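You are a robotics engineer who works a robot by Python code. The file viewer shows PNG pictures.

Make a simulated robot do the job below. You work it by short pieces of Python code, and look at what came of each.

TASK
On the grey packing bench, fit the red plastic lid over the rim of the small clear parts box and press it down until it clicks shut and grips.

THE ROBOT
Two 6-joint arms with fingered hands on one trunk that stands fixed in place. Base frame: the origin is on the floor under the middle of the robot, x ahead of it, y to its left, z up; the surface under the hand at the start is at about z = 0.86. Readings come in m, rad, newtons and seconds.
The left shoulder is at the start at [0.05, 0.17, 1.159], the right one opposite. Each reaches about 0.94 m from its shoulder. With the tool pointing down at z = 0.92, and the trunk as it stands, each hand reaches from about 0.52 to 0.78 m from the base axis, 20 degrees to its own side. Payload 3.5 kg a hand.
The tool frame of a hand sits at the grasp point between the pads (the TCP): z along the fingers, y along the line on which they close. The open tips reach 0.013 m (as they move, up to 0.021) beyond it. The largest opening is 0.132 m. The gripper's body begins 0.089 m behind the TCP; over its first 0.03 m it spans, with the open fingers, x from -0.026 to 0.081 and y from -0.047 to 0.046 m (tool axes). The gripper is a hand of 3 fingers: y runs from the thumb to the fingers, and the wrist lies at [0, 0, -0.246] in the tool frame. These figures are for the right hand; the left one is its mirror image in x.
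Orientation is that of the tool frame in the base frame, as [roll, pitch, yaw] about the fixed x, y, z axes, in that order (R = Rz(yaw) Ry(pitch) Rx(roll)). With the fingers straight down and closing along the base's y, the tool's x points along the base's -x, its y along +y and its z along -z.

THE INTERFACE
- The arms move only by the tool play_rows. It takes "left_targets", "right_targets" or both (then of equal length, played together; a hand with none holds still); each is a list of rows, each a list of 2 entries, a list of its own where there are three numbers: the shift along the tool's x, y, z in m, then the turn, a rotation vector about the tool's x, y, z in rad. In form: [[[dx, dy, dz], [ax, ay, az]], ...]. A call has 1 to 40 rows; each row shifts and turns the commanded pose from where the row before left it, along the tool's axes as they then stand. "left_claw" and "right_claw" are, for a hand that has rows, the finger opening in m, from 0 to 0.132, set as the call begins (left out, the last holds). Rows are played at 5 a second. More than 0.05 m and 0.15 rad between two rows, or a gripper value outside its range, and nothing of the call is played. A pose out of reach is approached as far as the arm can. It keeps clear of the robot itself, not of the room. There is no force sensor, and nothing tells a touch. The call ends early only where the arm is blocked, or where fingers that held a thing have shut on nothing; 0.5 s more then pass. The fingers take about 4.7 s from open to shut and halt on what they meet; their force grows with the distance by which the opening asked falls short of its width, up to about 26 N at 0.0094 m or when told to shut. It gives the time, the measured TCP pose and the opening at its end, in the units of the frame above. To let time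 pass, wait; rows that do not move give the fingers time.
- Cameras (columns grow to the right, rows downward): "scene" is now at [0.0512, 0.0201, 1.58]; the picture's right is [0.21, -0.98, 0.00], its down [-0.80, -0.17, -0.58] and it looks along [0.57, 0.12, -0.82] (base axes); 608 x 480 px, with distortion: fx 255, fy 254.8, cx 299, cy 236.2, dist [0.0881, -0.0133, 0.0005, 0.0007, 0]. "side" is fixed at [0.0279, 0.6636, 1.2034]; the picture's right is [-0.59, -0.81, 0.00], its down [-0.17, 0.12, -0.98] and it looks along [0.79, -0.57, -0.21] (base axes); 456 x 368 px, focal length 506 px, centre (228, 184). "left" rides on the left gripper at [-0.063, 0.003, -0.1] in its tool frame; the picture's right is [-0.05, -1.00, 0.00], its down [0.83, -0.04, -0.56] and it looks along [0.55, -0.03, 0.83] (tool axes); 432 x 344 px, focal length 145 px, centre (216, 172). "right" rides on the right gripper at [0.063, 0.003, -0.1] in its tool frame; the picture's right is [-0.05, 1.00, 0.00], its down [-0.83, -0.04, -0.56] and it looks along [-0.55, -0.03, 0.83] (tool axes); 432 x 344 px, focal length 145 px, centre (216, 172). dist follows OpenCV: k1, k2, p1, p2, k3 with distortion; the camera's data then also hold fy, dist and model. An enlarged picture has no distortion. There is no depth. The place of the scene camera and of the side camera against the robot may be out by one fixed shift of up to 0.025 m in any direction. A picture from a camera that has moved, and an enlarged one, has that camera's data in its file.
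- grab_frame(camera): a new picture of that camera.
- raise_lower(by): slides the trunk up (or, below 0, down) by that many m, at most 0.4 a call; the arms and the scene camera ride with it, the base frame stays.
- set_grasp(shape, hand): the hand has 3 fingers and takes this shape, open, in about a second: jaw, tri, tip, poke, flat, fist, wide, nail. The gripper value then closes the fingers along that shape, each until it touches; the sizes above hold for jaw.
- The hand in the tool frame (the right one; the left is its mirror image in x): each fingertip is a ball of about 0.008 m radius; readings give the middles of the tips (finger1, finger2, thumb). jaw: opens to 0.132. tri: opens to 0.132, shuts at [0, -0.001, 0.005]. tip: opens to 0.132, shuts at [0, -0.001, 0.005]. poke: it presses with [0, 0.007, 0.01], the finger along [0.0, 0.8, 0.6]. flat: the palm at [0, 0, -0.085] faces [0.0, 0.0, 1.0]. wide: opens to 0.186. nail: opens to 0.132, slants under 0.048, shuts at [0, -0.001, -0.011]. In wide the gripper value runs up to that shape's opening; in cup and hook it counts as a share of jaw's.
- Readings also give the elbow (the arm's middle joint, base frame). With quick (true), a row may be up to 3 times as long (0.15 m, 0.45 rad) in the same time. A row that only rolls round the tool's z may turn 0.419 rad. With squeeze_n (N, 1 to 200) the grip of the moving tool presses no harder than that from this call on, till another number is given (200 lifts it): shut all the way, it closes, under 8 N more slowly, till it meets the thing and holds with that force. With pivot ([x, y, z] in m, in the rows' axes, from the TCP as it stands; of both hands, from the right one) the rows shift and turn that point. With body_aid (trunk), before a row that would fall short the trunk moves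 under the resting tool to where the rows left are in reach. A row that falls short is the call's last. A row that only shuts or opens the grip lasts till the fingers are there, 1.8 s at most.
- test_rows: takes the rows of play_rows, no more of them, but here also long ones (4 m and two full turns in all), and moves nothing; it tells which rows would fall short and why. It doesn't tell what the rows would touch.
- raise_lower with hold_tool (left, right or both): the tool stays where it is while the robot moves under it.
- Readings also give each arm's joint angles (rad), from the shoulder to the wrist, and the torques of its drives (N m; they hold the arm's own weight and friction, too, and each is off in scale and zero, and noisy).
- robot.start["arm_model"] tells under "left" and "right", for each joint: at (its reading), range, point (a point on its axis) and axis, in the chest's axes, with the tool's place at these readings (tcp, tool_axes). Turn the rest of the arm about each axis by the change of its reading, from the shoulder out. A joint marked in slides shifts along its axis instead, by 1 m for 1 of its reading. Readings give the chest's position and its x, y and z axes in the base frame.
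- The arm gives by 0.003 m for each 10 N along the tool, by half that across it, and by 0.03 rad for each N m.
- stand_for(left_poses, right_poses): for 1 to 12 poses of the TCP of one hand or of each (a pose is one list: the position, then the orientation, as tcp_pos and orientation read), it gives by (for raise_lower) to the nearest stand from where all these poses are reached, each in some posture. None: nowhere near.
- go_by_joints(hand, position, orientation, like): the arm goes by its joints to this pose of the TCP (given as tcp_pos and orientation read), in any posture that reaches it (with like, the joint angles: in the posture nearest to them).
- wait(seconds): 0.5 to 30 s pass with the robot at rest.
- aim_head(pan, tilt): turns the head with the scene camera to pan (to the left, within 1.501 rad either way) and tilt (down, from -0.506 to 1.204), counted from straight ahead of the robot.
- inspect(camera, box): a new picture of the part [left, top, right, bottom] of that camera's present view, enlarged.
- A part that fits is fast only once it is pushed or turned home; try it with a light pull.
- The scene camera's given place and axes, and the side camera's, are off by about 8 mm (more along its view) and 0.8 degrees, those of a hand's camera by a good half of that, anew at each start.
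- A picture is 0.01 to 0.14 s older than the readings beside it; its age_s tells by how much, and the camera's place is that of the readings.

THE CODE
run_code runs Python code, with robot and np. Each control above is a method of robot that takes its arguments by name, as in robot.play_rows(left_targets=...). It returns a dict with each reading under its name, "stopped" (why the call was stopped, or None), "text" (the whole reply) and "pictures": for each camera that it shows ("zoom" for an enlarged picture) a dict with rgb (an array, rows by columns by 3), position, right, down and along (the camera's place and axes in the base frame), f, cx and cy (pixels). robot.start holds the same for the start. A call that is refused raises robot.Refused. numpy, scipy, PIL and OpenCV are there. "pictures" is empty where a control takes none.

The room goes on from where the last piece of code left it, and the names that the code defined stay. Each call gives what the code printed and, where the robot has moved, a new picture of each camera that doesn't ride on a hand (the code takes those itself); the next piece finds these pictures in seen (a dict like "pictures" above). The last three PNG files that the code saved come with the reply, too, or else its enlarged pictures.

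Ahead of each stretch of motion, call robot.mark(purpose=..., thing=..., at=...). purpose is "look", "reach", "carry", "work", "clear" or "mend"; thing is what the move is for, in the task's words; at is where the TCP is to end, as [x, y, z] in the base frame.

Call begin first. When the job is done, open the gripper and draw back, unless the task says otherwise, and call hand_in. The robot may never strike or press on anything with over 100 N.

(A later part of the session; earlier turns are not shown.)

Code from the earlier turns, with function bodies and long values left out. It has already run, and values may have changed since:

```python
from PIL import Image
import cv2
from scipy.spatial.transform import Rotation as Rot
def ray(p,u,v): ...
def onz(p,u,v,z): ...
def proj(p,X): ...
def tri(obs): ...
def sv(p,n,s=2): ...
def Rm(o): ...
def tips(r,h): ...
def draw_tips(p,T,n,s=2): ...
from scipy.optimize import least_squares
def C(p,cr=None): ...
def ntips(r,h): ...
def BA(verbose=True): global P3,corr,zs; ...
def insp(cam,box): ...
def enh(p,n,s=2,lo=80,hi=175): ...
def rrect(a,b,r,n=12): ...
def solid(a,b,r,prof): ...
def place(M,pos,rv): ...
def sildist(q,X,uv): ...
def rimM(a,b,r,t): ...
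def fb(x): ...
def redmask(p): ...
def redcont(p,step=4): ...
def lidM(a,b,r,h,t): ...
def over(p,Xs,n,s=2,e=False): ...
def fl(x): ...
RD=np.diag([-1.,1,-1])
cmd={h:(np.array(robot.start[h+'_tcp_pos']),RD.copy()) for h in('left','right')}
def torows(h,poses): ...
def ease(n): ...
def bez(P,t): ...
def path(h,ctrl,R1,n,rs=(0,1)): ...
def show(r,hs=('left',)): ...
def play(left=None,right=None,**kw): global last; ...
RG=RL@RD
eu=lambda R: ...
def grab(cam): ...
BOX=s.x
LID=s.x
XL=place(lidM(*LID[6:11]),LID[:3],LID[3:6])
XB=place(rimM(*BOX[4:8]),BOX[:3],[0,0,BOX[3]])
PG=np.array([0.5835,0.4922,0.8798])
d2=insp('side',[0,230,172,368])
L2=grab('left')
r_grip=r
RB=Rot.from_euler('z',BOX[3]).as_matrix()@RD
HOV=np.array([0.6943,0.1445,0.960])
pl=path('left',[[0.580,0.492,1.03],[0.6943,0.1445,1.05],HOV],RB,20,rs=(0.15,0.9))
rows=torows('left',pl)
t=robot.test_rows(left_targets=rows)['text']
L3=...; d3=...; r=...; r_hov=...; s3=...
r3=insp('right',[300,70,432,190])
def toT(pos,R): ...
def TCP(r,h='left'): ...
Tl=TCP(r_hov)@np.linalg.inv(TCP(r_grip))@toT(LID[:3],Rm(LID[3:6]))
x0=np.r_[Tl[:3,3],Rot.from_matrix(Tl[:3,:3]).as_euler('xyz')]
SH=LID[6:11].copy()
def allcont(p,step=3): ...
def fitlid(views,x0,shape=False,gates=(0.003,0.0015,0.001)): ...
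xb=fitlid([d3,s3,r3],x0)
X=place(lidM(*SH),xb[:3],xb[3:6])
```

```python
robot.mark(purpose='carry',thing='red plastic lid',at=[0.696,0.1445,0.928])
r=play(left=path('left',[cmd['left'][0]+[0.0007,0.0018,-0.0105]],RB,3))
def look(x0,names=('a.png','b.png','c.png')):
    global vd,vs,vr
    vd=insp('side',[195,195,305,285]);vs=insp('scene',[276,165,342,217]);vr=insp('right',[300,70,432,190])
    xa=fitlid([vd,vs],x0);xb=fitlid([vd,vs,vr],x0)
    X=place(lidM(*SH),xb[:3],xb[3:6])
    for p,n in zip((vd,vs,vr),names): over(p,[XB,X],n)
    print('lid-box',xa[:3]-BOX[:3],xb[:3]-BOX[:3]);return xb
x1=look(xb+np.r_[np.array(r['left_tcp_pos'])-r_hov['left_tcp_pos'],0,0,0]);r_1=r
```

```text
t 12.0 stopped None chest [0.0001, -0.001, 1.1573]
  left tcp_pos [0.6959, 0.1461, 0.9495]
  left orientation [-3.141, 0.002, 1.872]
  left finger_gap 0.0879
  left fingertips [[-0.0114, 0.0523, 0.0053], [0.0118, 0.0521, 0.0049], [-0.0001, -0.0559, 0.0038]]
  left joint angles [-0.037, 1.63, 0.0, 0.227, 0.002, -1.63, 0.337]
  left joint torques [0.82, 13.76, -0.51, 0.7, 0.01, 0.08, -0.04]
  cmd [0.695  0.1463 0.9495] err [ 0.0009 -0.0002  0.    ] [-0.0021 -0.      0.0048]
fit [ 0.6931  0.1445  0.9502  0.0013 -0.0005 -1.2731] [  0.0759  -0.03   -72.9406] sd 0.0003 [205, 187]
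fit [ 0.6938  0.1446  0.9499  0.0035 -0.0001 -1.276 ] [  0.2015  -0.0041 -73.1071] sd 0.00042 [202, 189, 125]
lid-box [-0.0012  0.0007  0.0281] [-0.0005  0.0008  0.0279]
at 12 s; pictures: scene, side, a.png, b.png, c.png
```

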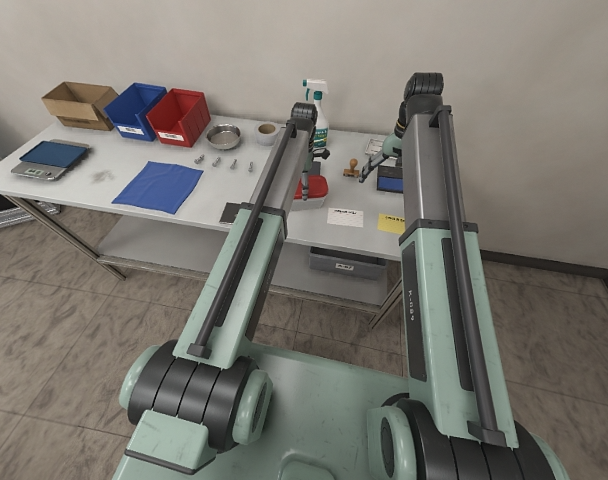

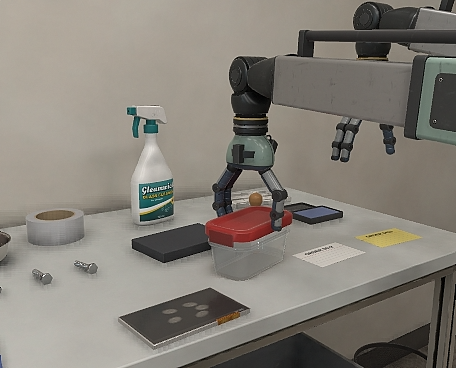

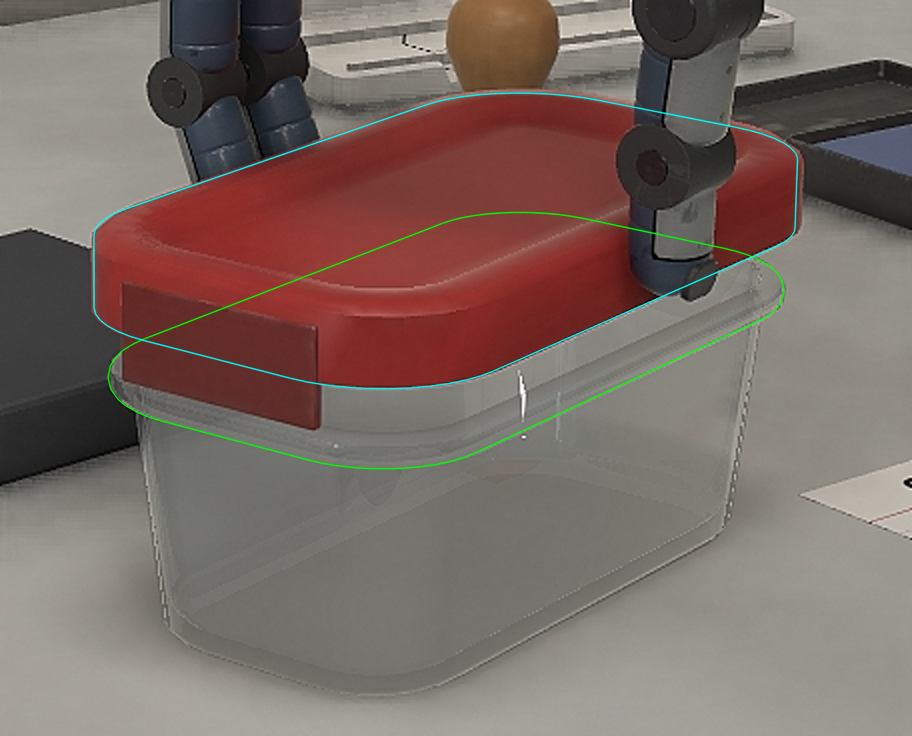

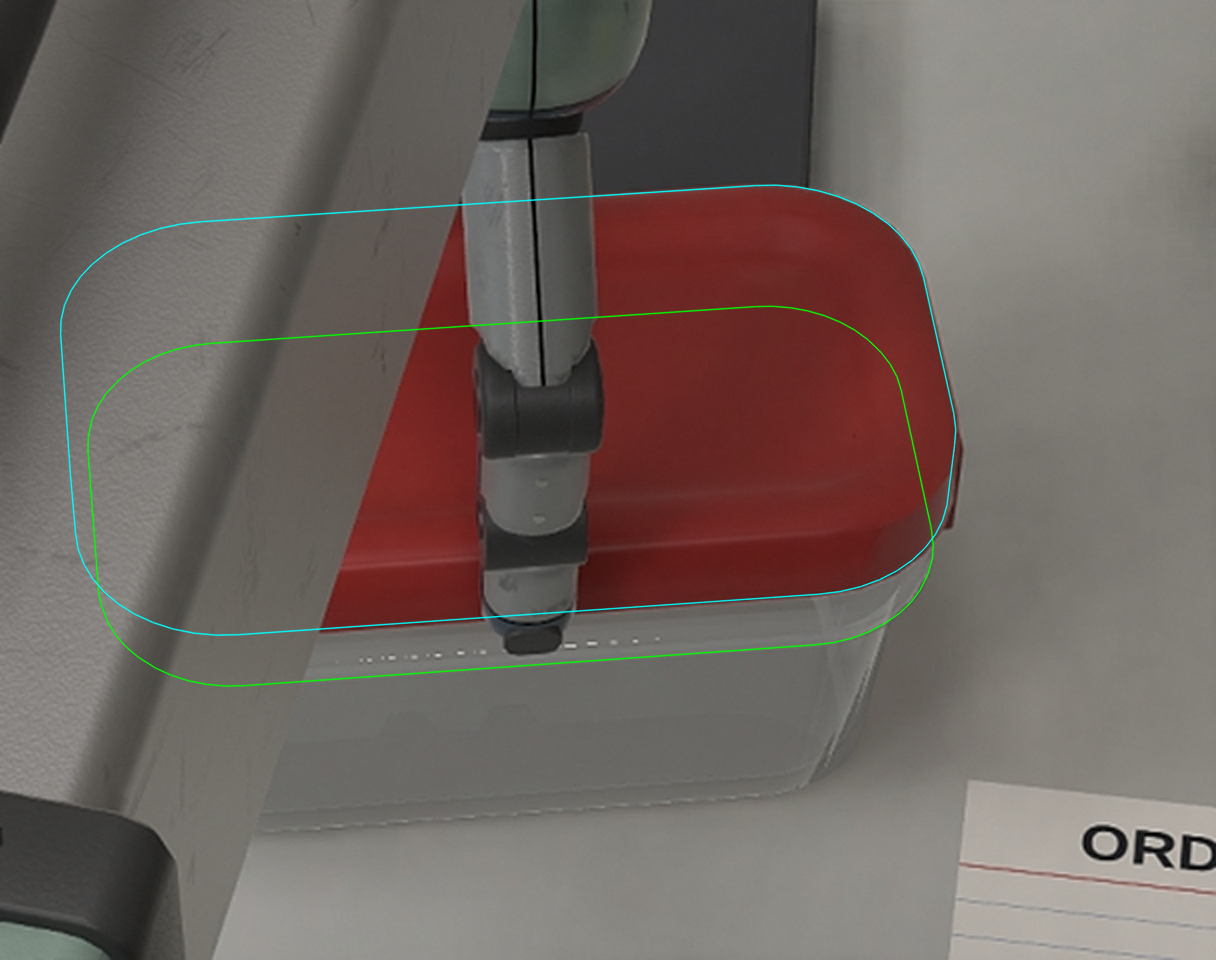

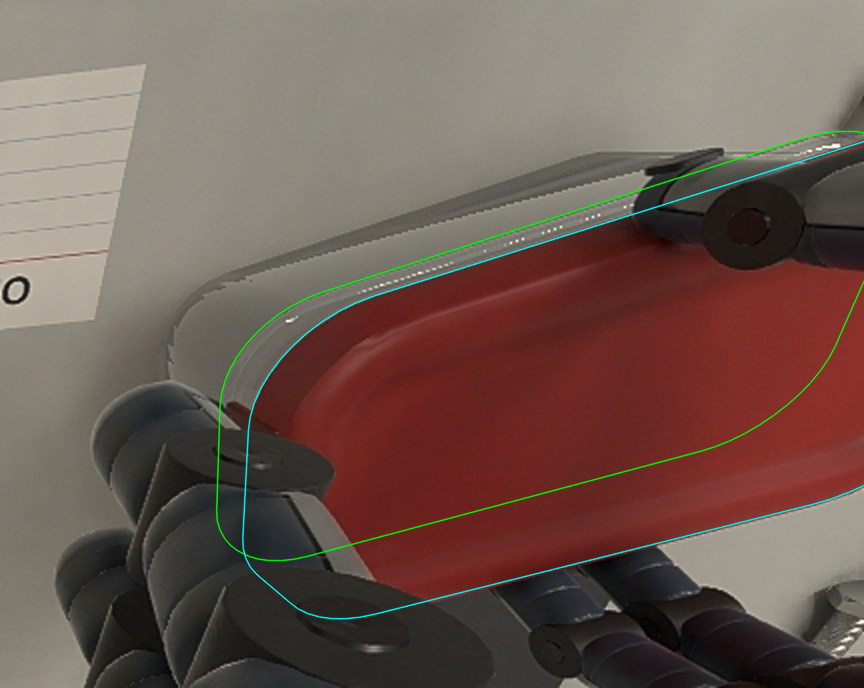

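```python
robot.mark(purpose='carry',thing='red plastic lid',at=[0.696,0.146,0.928])
r=play(left=path('left',[cmd['left'][0]+[0.0007,-0.0004,-0.005],[0.6957,0.1459,0.928]],RB,7))
x2=look(x1+np.r_[np.array(r['left_tcp_pos'])-r_1['left_tcp_pos'],0,0,0]);r_2=r
```

```text
t 13.8 stopped None chest [0.0001, -0.0011, 1.1573]
  left tcp_pos [0.6958, 0.1451, 0.928]
  left orientation [-3.141, 0.002, 1.872]
  left finger_gap 0.0879
  left fingertips [[-0.0114, 0.0523, 0.0053], [0.0118, 0.0521, 0.0049], [-0.0001, -0.0559, 0.0038]]
  left joint angles [-0.038, 1.599, 0.0, 0.227, 0.002, -1.597, 0.339]
  left joint torques [0.33, 14.24, -0.81, 0.13, -0.04, 0.05, -0.02]
  cmd [0.6957 0.1459 0.928 ] err [ 0.0001 -0.0008  0.    ] [-0.0021 -0.      0.0048]
fit [ 0.6939  0.1433  0.9293  0.0029  0.0026 -1.2697] [  0.1635   0.1486 -72.7463] sd 0.00029 [189, 190]
fit [ 0.6947  0.1435  0.9289  0.0053  0.0018 -1.2779] [  0.304    0.1028 -73.2186] sd 0.00042 [205, 183, 131]
lid-box [-0.0004 -0.0005  0.0072] [ 0.0004 -0.0002  0.0068]
at 14 s; pictures: scene, side, a.png, b.png, c.png
```

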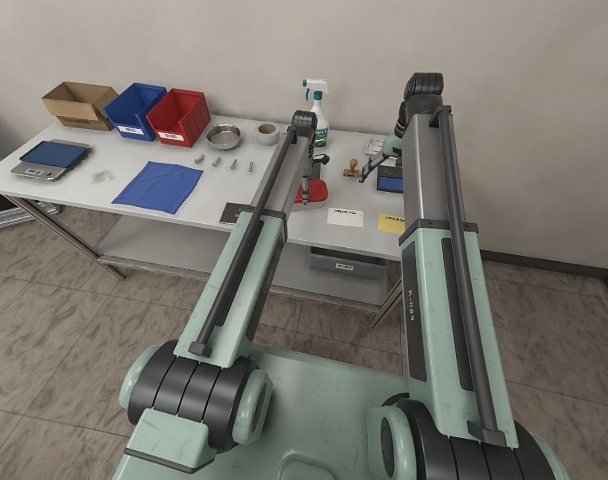

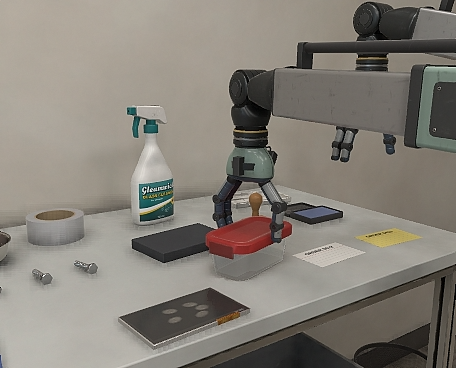

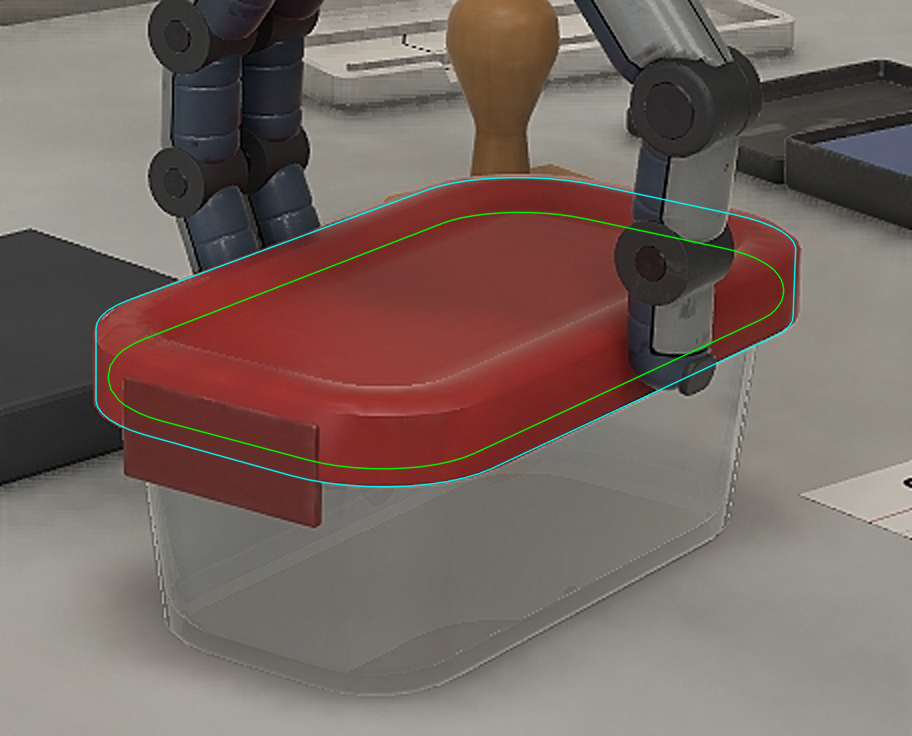

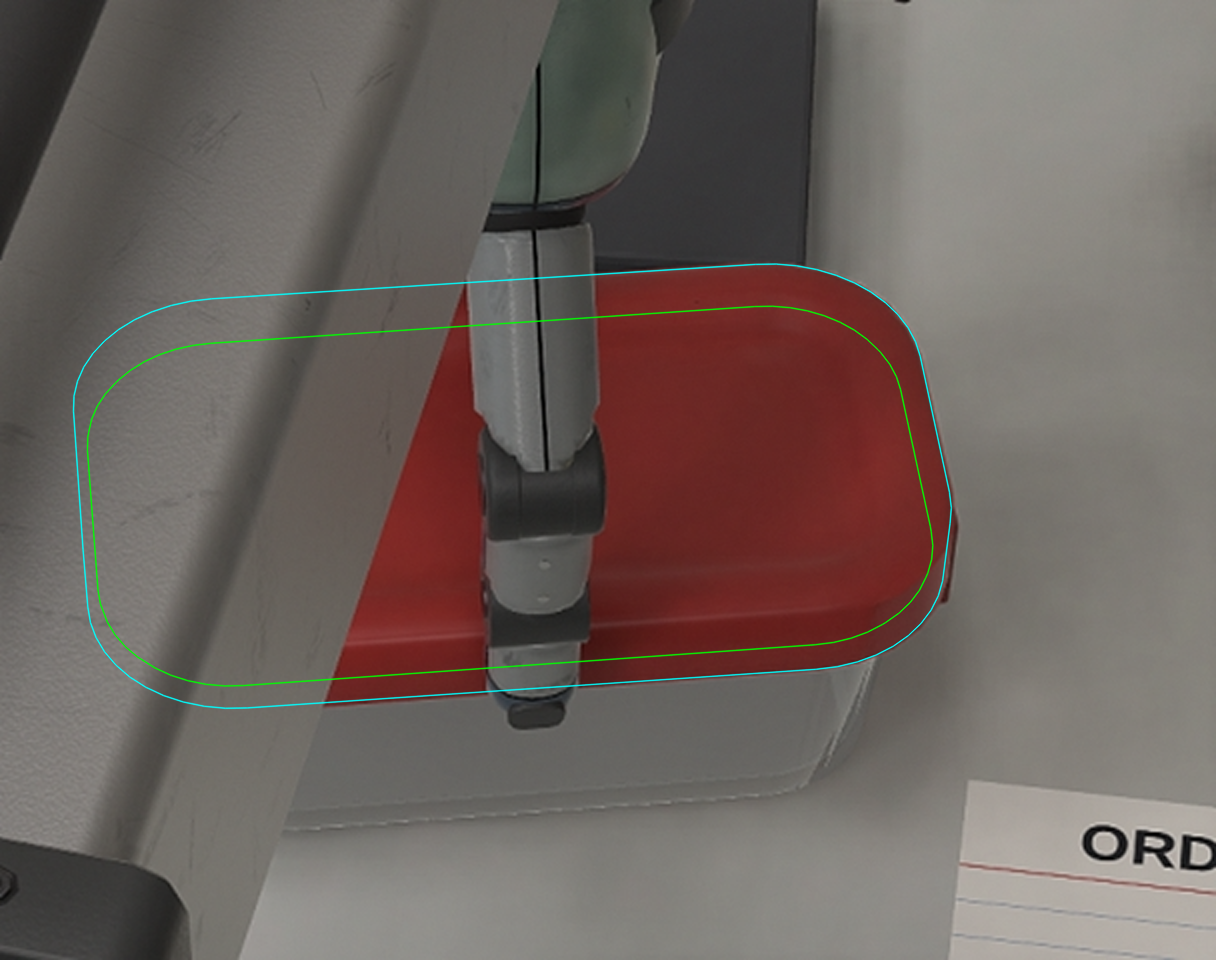

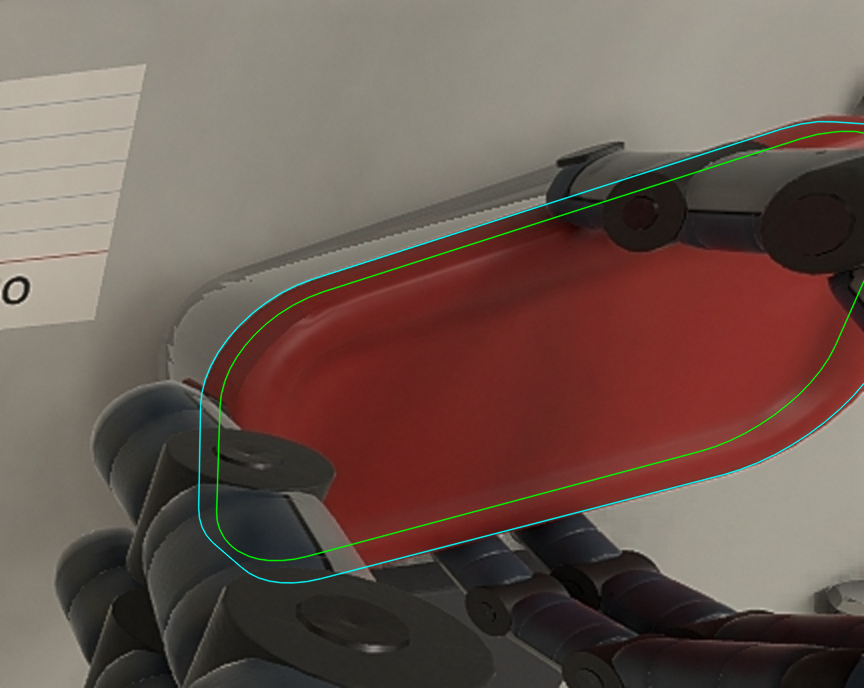

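```python
vd2=vd
robot.mark(purpose='work',thing='red plastic lid',at=[0.696,0.146,0.922])
r=play(left=path('left',[[0.6957,0.1459,0.918]],RB,6))
x3=look(x2+np.r_[0,0,-0.002,0,0,0]);r_3=r
```

```text
t 15.0 stopped None chest [-0.0001, 0.001, 1.1587]
  left tcp_pos [0.6967, 0.1443, 0.9266]
  left orientation [3.138, 0.002, 1.871]
  left finger_gap 0.0875
  left fingertips [[-0.0114, 0.0523, 0.0053], [0.0118, 0.0521, 0.0049], [-0.0001, -0.0559, 0.0038]]
  left joint angles [-0.038, 1.592, 0.0, 0.227, 0.002, -1.588, 0.339]
  left joint torques [-0.05, 4.38, -0.94, 0.11, 0.15, 0.03, -0.03]
  cmd [0.6957 0.1459 0.918 ] err [ 0.001  -0.0016  0.0086] [-0.0009 -0.004   0.0039]
fit [ 0.6939  0.1434  0.9278  0.0057  0.0031 -1.2732] [  0.3286   0.1758 -72.9492] sd 0.0003 [199, 183]
fit [ 0.6938  0.1435  0.9279  0.0062  0.0035 -1.272 ] [  0.3528   0.1981 -72.8826] sd 0.00032 [199, 180, 152]
lid-box [-0.0004 -0.0004  0.0057] [-0.0005 -0.0002  0.0058]
at 15 s; pictures: scene, side, a.png, b.png, c.png
```

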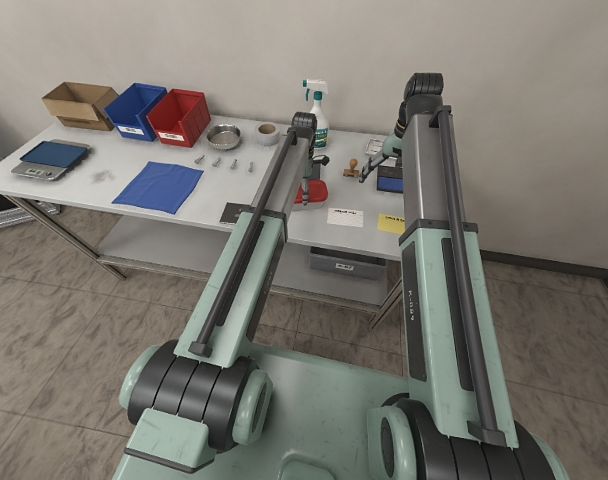

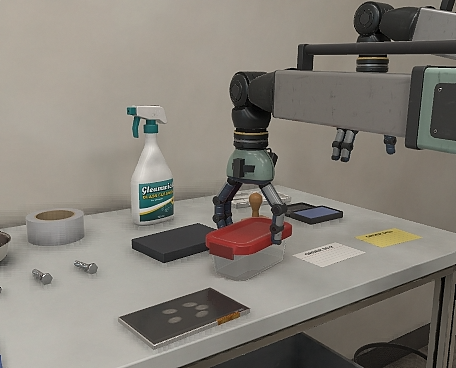

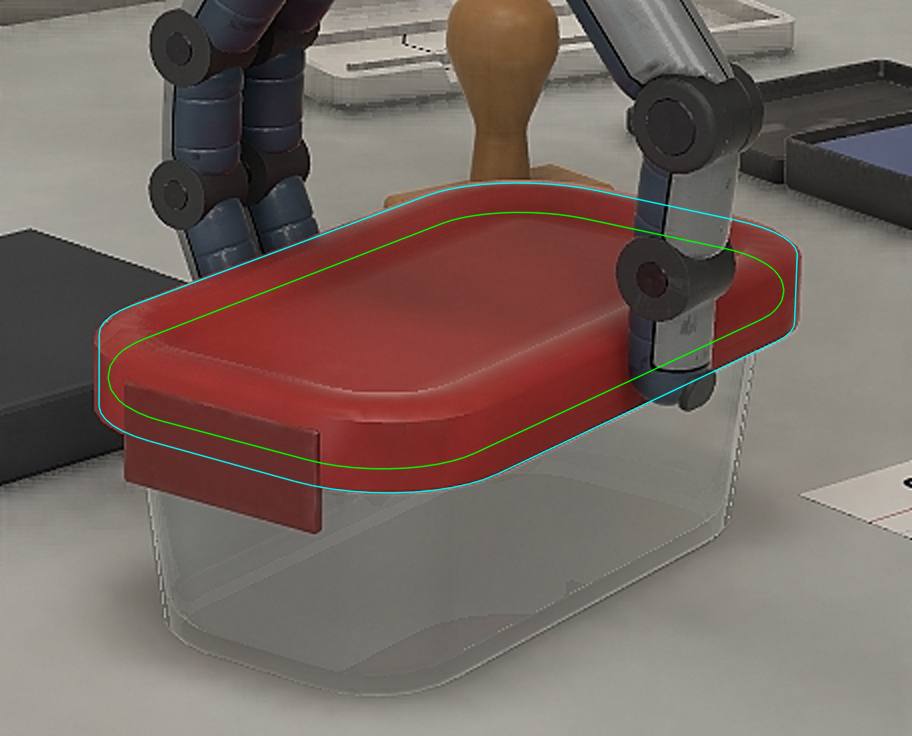

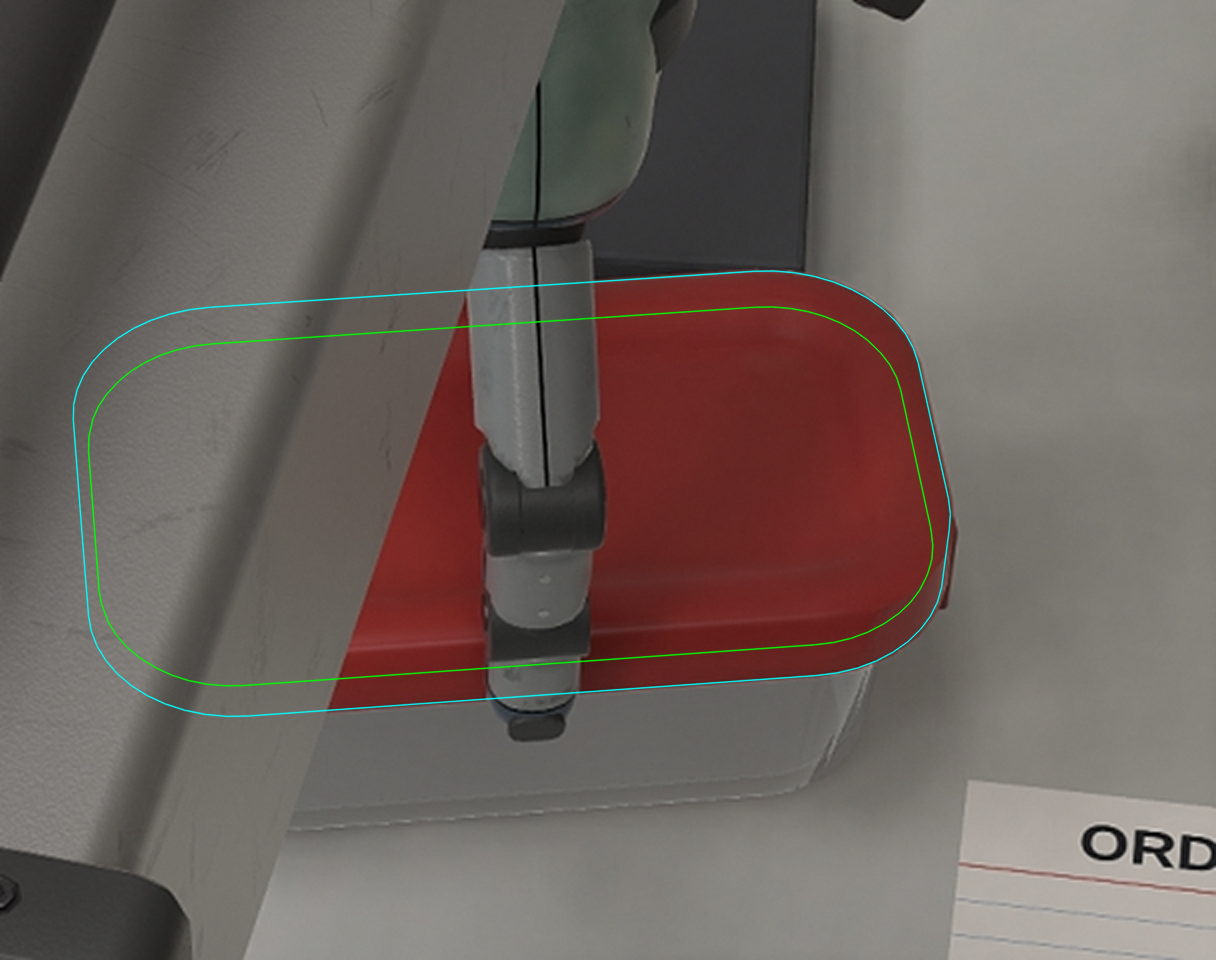

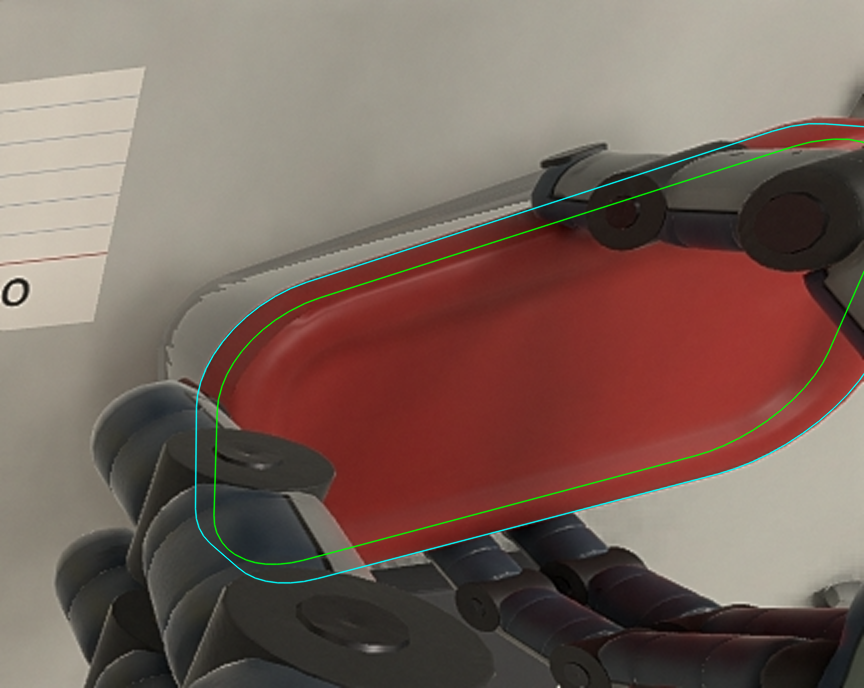

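```python
vd3=vd
robot.mark(purpose='work',thing='red plastic lid',at=[0.696,0.145,0.921])
r=play(left=path('left',[[0.6957,0.1459,0.910]],RB,5))
x4=look(x3+np.r_[0,0,-0.001,0,0,0]);r_4=r
```

```text
t 16.3 stopped None chest [-0.0021, -0.0002, 1.1583]
  left tcp_pos [0.6975, 0.1451, 0.9236]
  left orientation [3.131, 0.004, 1.87]
  left finger_gap 0.0869
  left fingertips [[-0.0114, 0.0523, 0.0053], [0.0118, 0.0521, 0.0049], [0.0004, -0.0567, 0.0037]]
  left joint angles [-0.038, 1.588, 0.0, 0.225, 0.0, -1.578, 0.339]
  left joint torques [-0.74, -4.4, -0.72, -2.56, 0.25, -0.52, 0.03]
  cmd [0.6957 0.1459 0.91  ] err [ 0.0018 -0.0008  0.0136] [-0.0007 -0.0113  0.0029]
fit [ 0.6937  0.1433  0.9278  0.006   0.0037 -1.2719] [  0.3409   0.2105 -72.872 ] sd 0.0003 [193, 184]
fit [ 0.6944  0.1435  0.9275  0.0087  0.0025 -1.2842] [  0.4961   0.1432 -73.5818] sd 0.0004 [201, 179, 62]
lid-box [-0.0006 -0.0004  0.0057] [ 0.0001 -0.0002  0.0055]
at 16 s; pictures: scene, side, a.png, b.png, c.png
```

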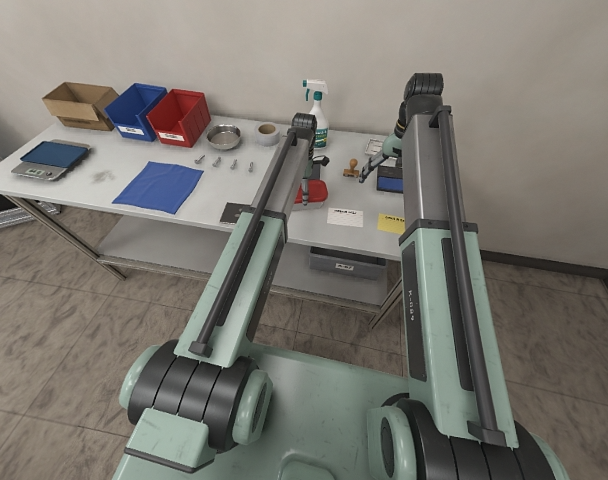

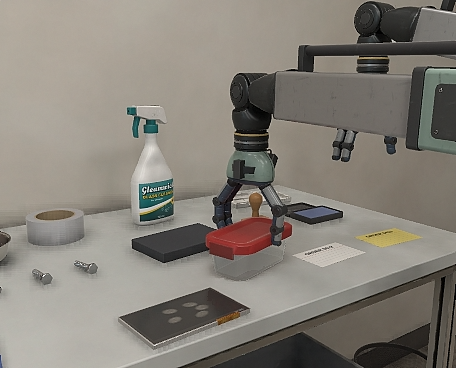

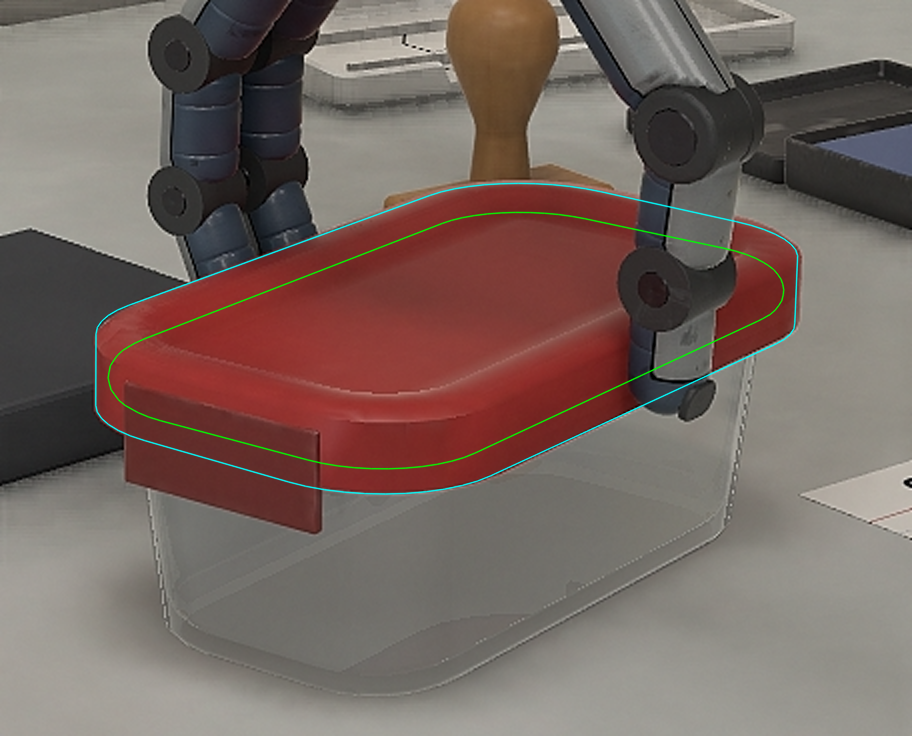

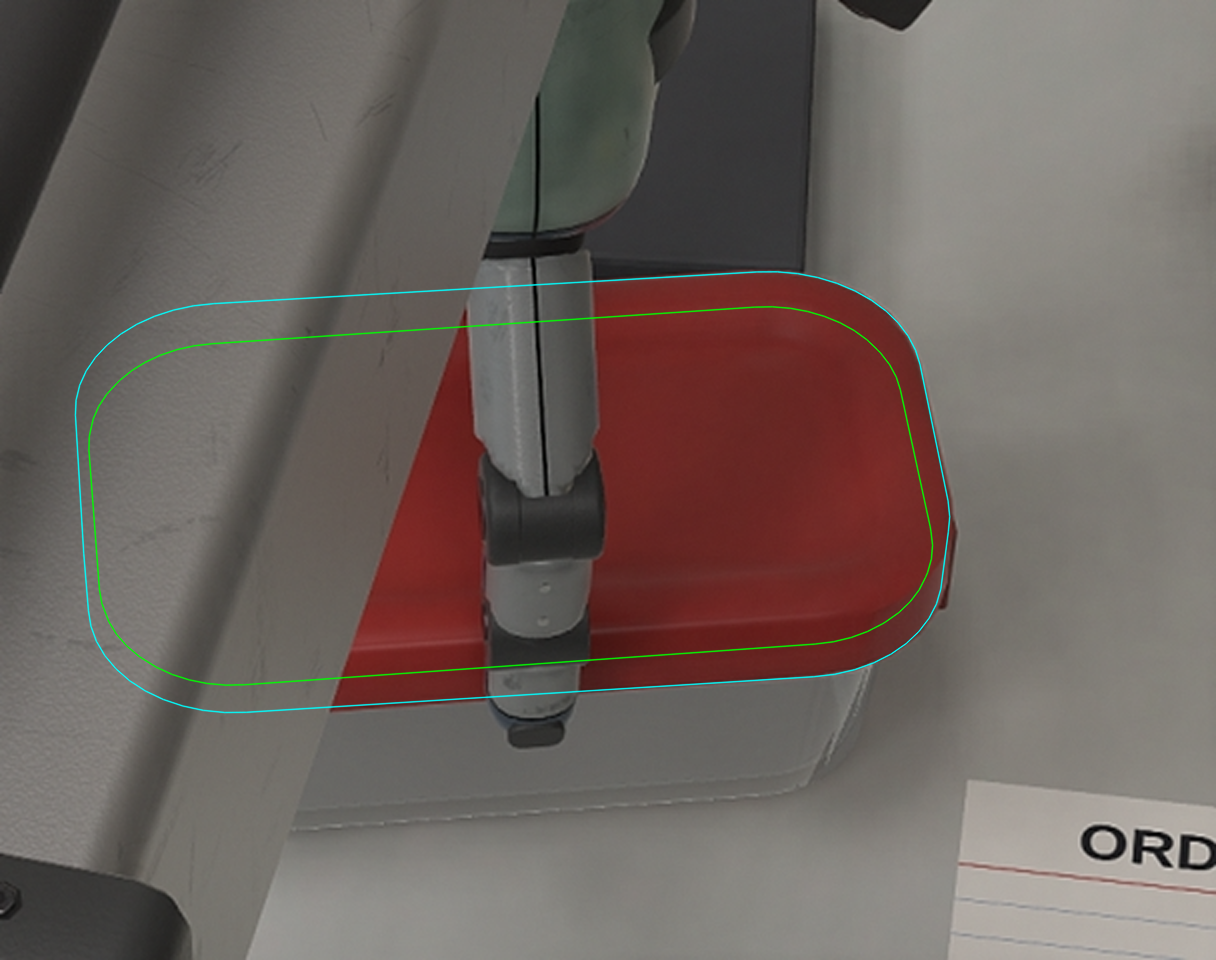

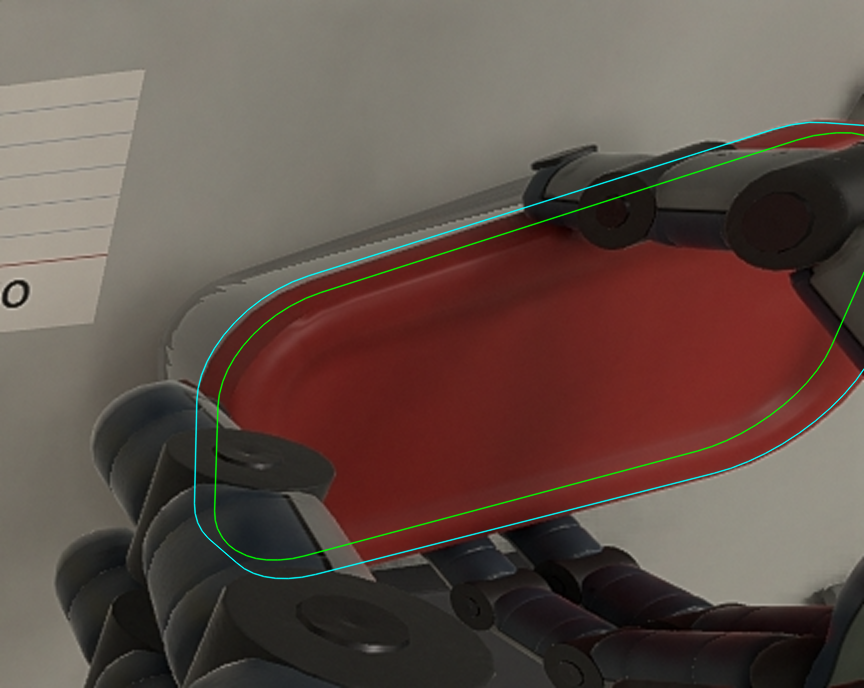

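```python
vd4=vd
robot.mark(purpose='work',thing='red plastic lid',at=[0.697,0.145,0.920])
r=play(left=path('left',[[0.6957,0.1459,0.903]],RB,5))
x5=look(x3+np.r_[0,0,-0.001,0,0,0]);r_5=r
```

```text
t 17.5 stopped None chest [-0.0023, -0.0002, 1.1582]
  left tcp_pos [0.6952, 0.1452, 0.9178]
  left orientation [3.131, 0.004, 1.87]
  left finger_gap 0.0869
  left fingertips [[-0.0114, 0.0523, 0.0053], [0.0118, 0.0521, 0.0049], [0.0, -0.0554, 0.0042]]
  left joint angles [-0.038, 1.58, 0.0, 0.225, 0.0, -1.569, 0.339]
  left joint torques [-0.54, -5.78, -0.83, -2.31, 0.27, -0.46, -0.03]
  cmd [0.6957 0.1459 0.903 ] err [-0.0005 -0.0007  0.0148] [-0.0007 -0.0113  0.0029]
fit [ 0.6938  0.1433  0.9277  0.0057  0.0035 -1.2722] [  0.3261   0.1988 -72.8929] sd 0.00031 [195, 182]
fit [ 0.6943  0.1435  0.9275  0.0079  0.0022 -1.284 ] [  0.4555   0.1286 -73.5688] sd 0.00038 [198, 178, 64]
lid-box [-0.0005 -0.0004  0.0057] [ 0.     -0.0002  0.0055]
at 17 s; pictures: scene, side, a.png, b.png, c.png
```

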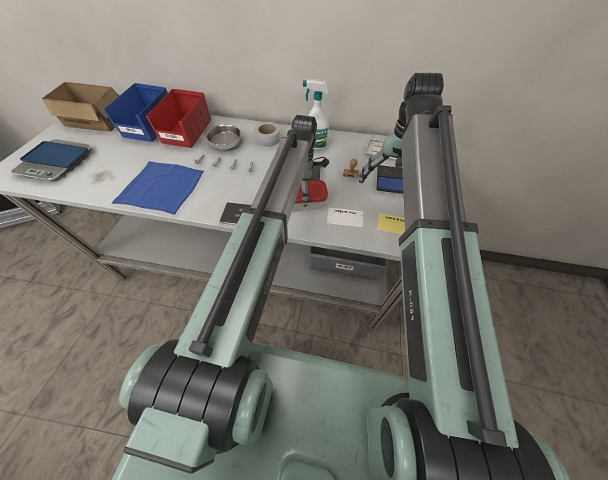

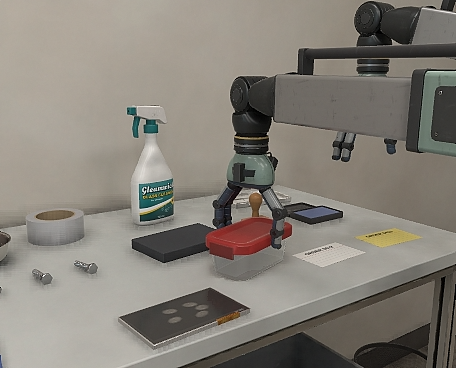

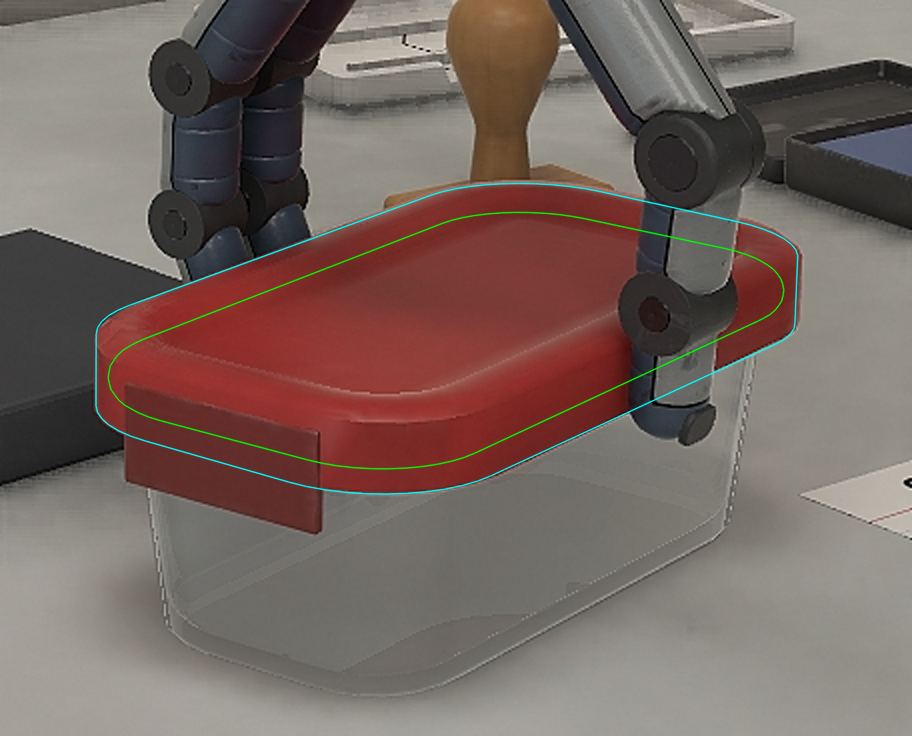

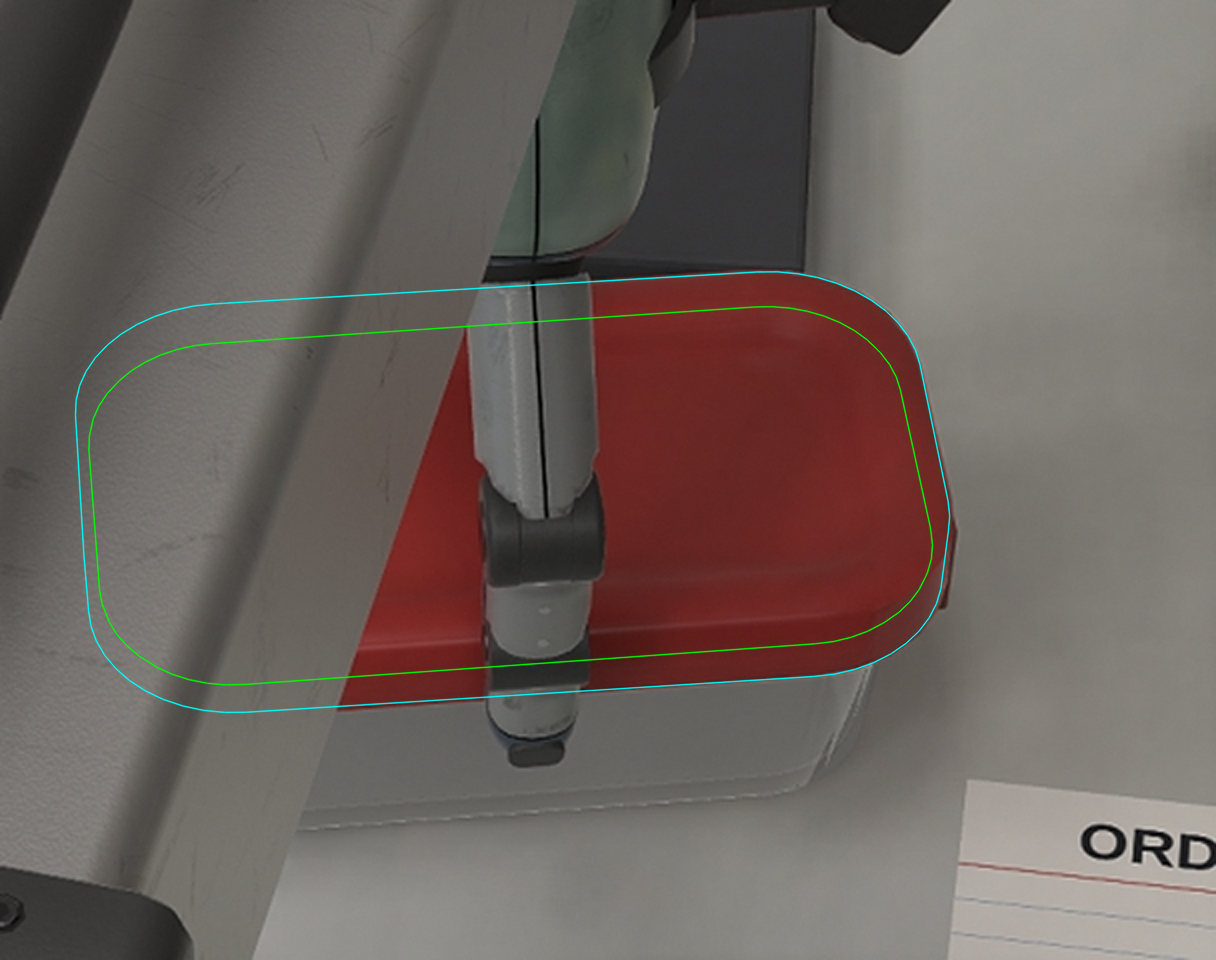

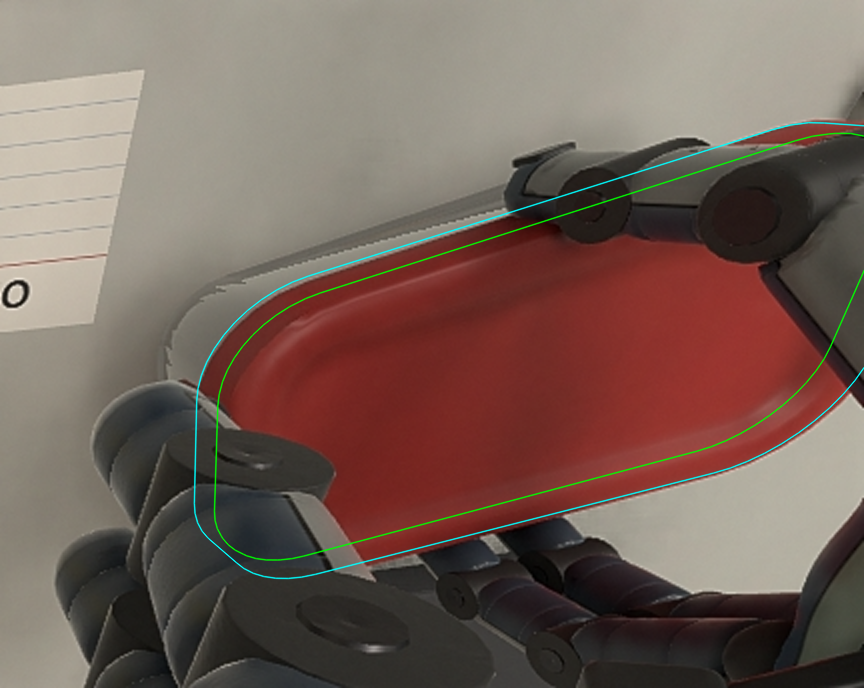

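```python
vd5=vd
robot.mark(purpose='work',thing='red plastic lid',at=[0.695,0.145,0.923])
r=play(left=path('left',[[0.6955,0.1457,0.9225]],RB,7))
x6=look(x3+np.r_[0,0,0.005,0,0,0]);r_6=r
a=enh(vd5,None,2);b=enh(vd,None,2)
Image.fromarray(np.vstack([a[330:],b[330:]])).save('c.png')
```

```text
t 19.2 stopped None chest [0.0009, 0.0004, 1.1574]
  left tcp_pos [0.6966, 0.1442, 0.9238]
  left orientation [3.141, 0.001, 1.872]
  left finger_gap 0.0881
  left fingertips [[-0.0114, 0.0523, 0.0053], [0.0118, 0.0521, 0.0049], [0.0002, -0.0571, 0.0042]]
  left joint angles [-0.038, 1.59, 0.0, 0.225, 0.002, -1.588, 0.339]
  left joint torques [0.6, 15.36, -1.05, 0.16, 0.02, -0.14, -0.07]
  cmd [0.6955 0.1457 0.9225] err [ 0.0011 -0.0015  0.0013] [-0.0008 -0.0009  0.0048]
fit [ 0.6934  0.1431  0.9309 -0.0075  0.0061 -1.2722] [ -0.4293   0.3486 -72.8927] sd 0.00031 [194, 183]
fit [ 0.6925  0.143   0.9313 -0.0117  0.0066 -1.2638] [ -0.668    0.3764 -72.412 ] sd 0.00035 [180, 184, 161]
lid-box [-0.0009 -0.0007  0.0089] [-0.0018 -0.0008  0.0093]
at 19 s; pictures: scene, side, a.png, b.png, c.png
```

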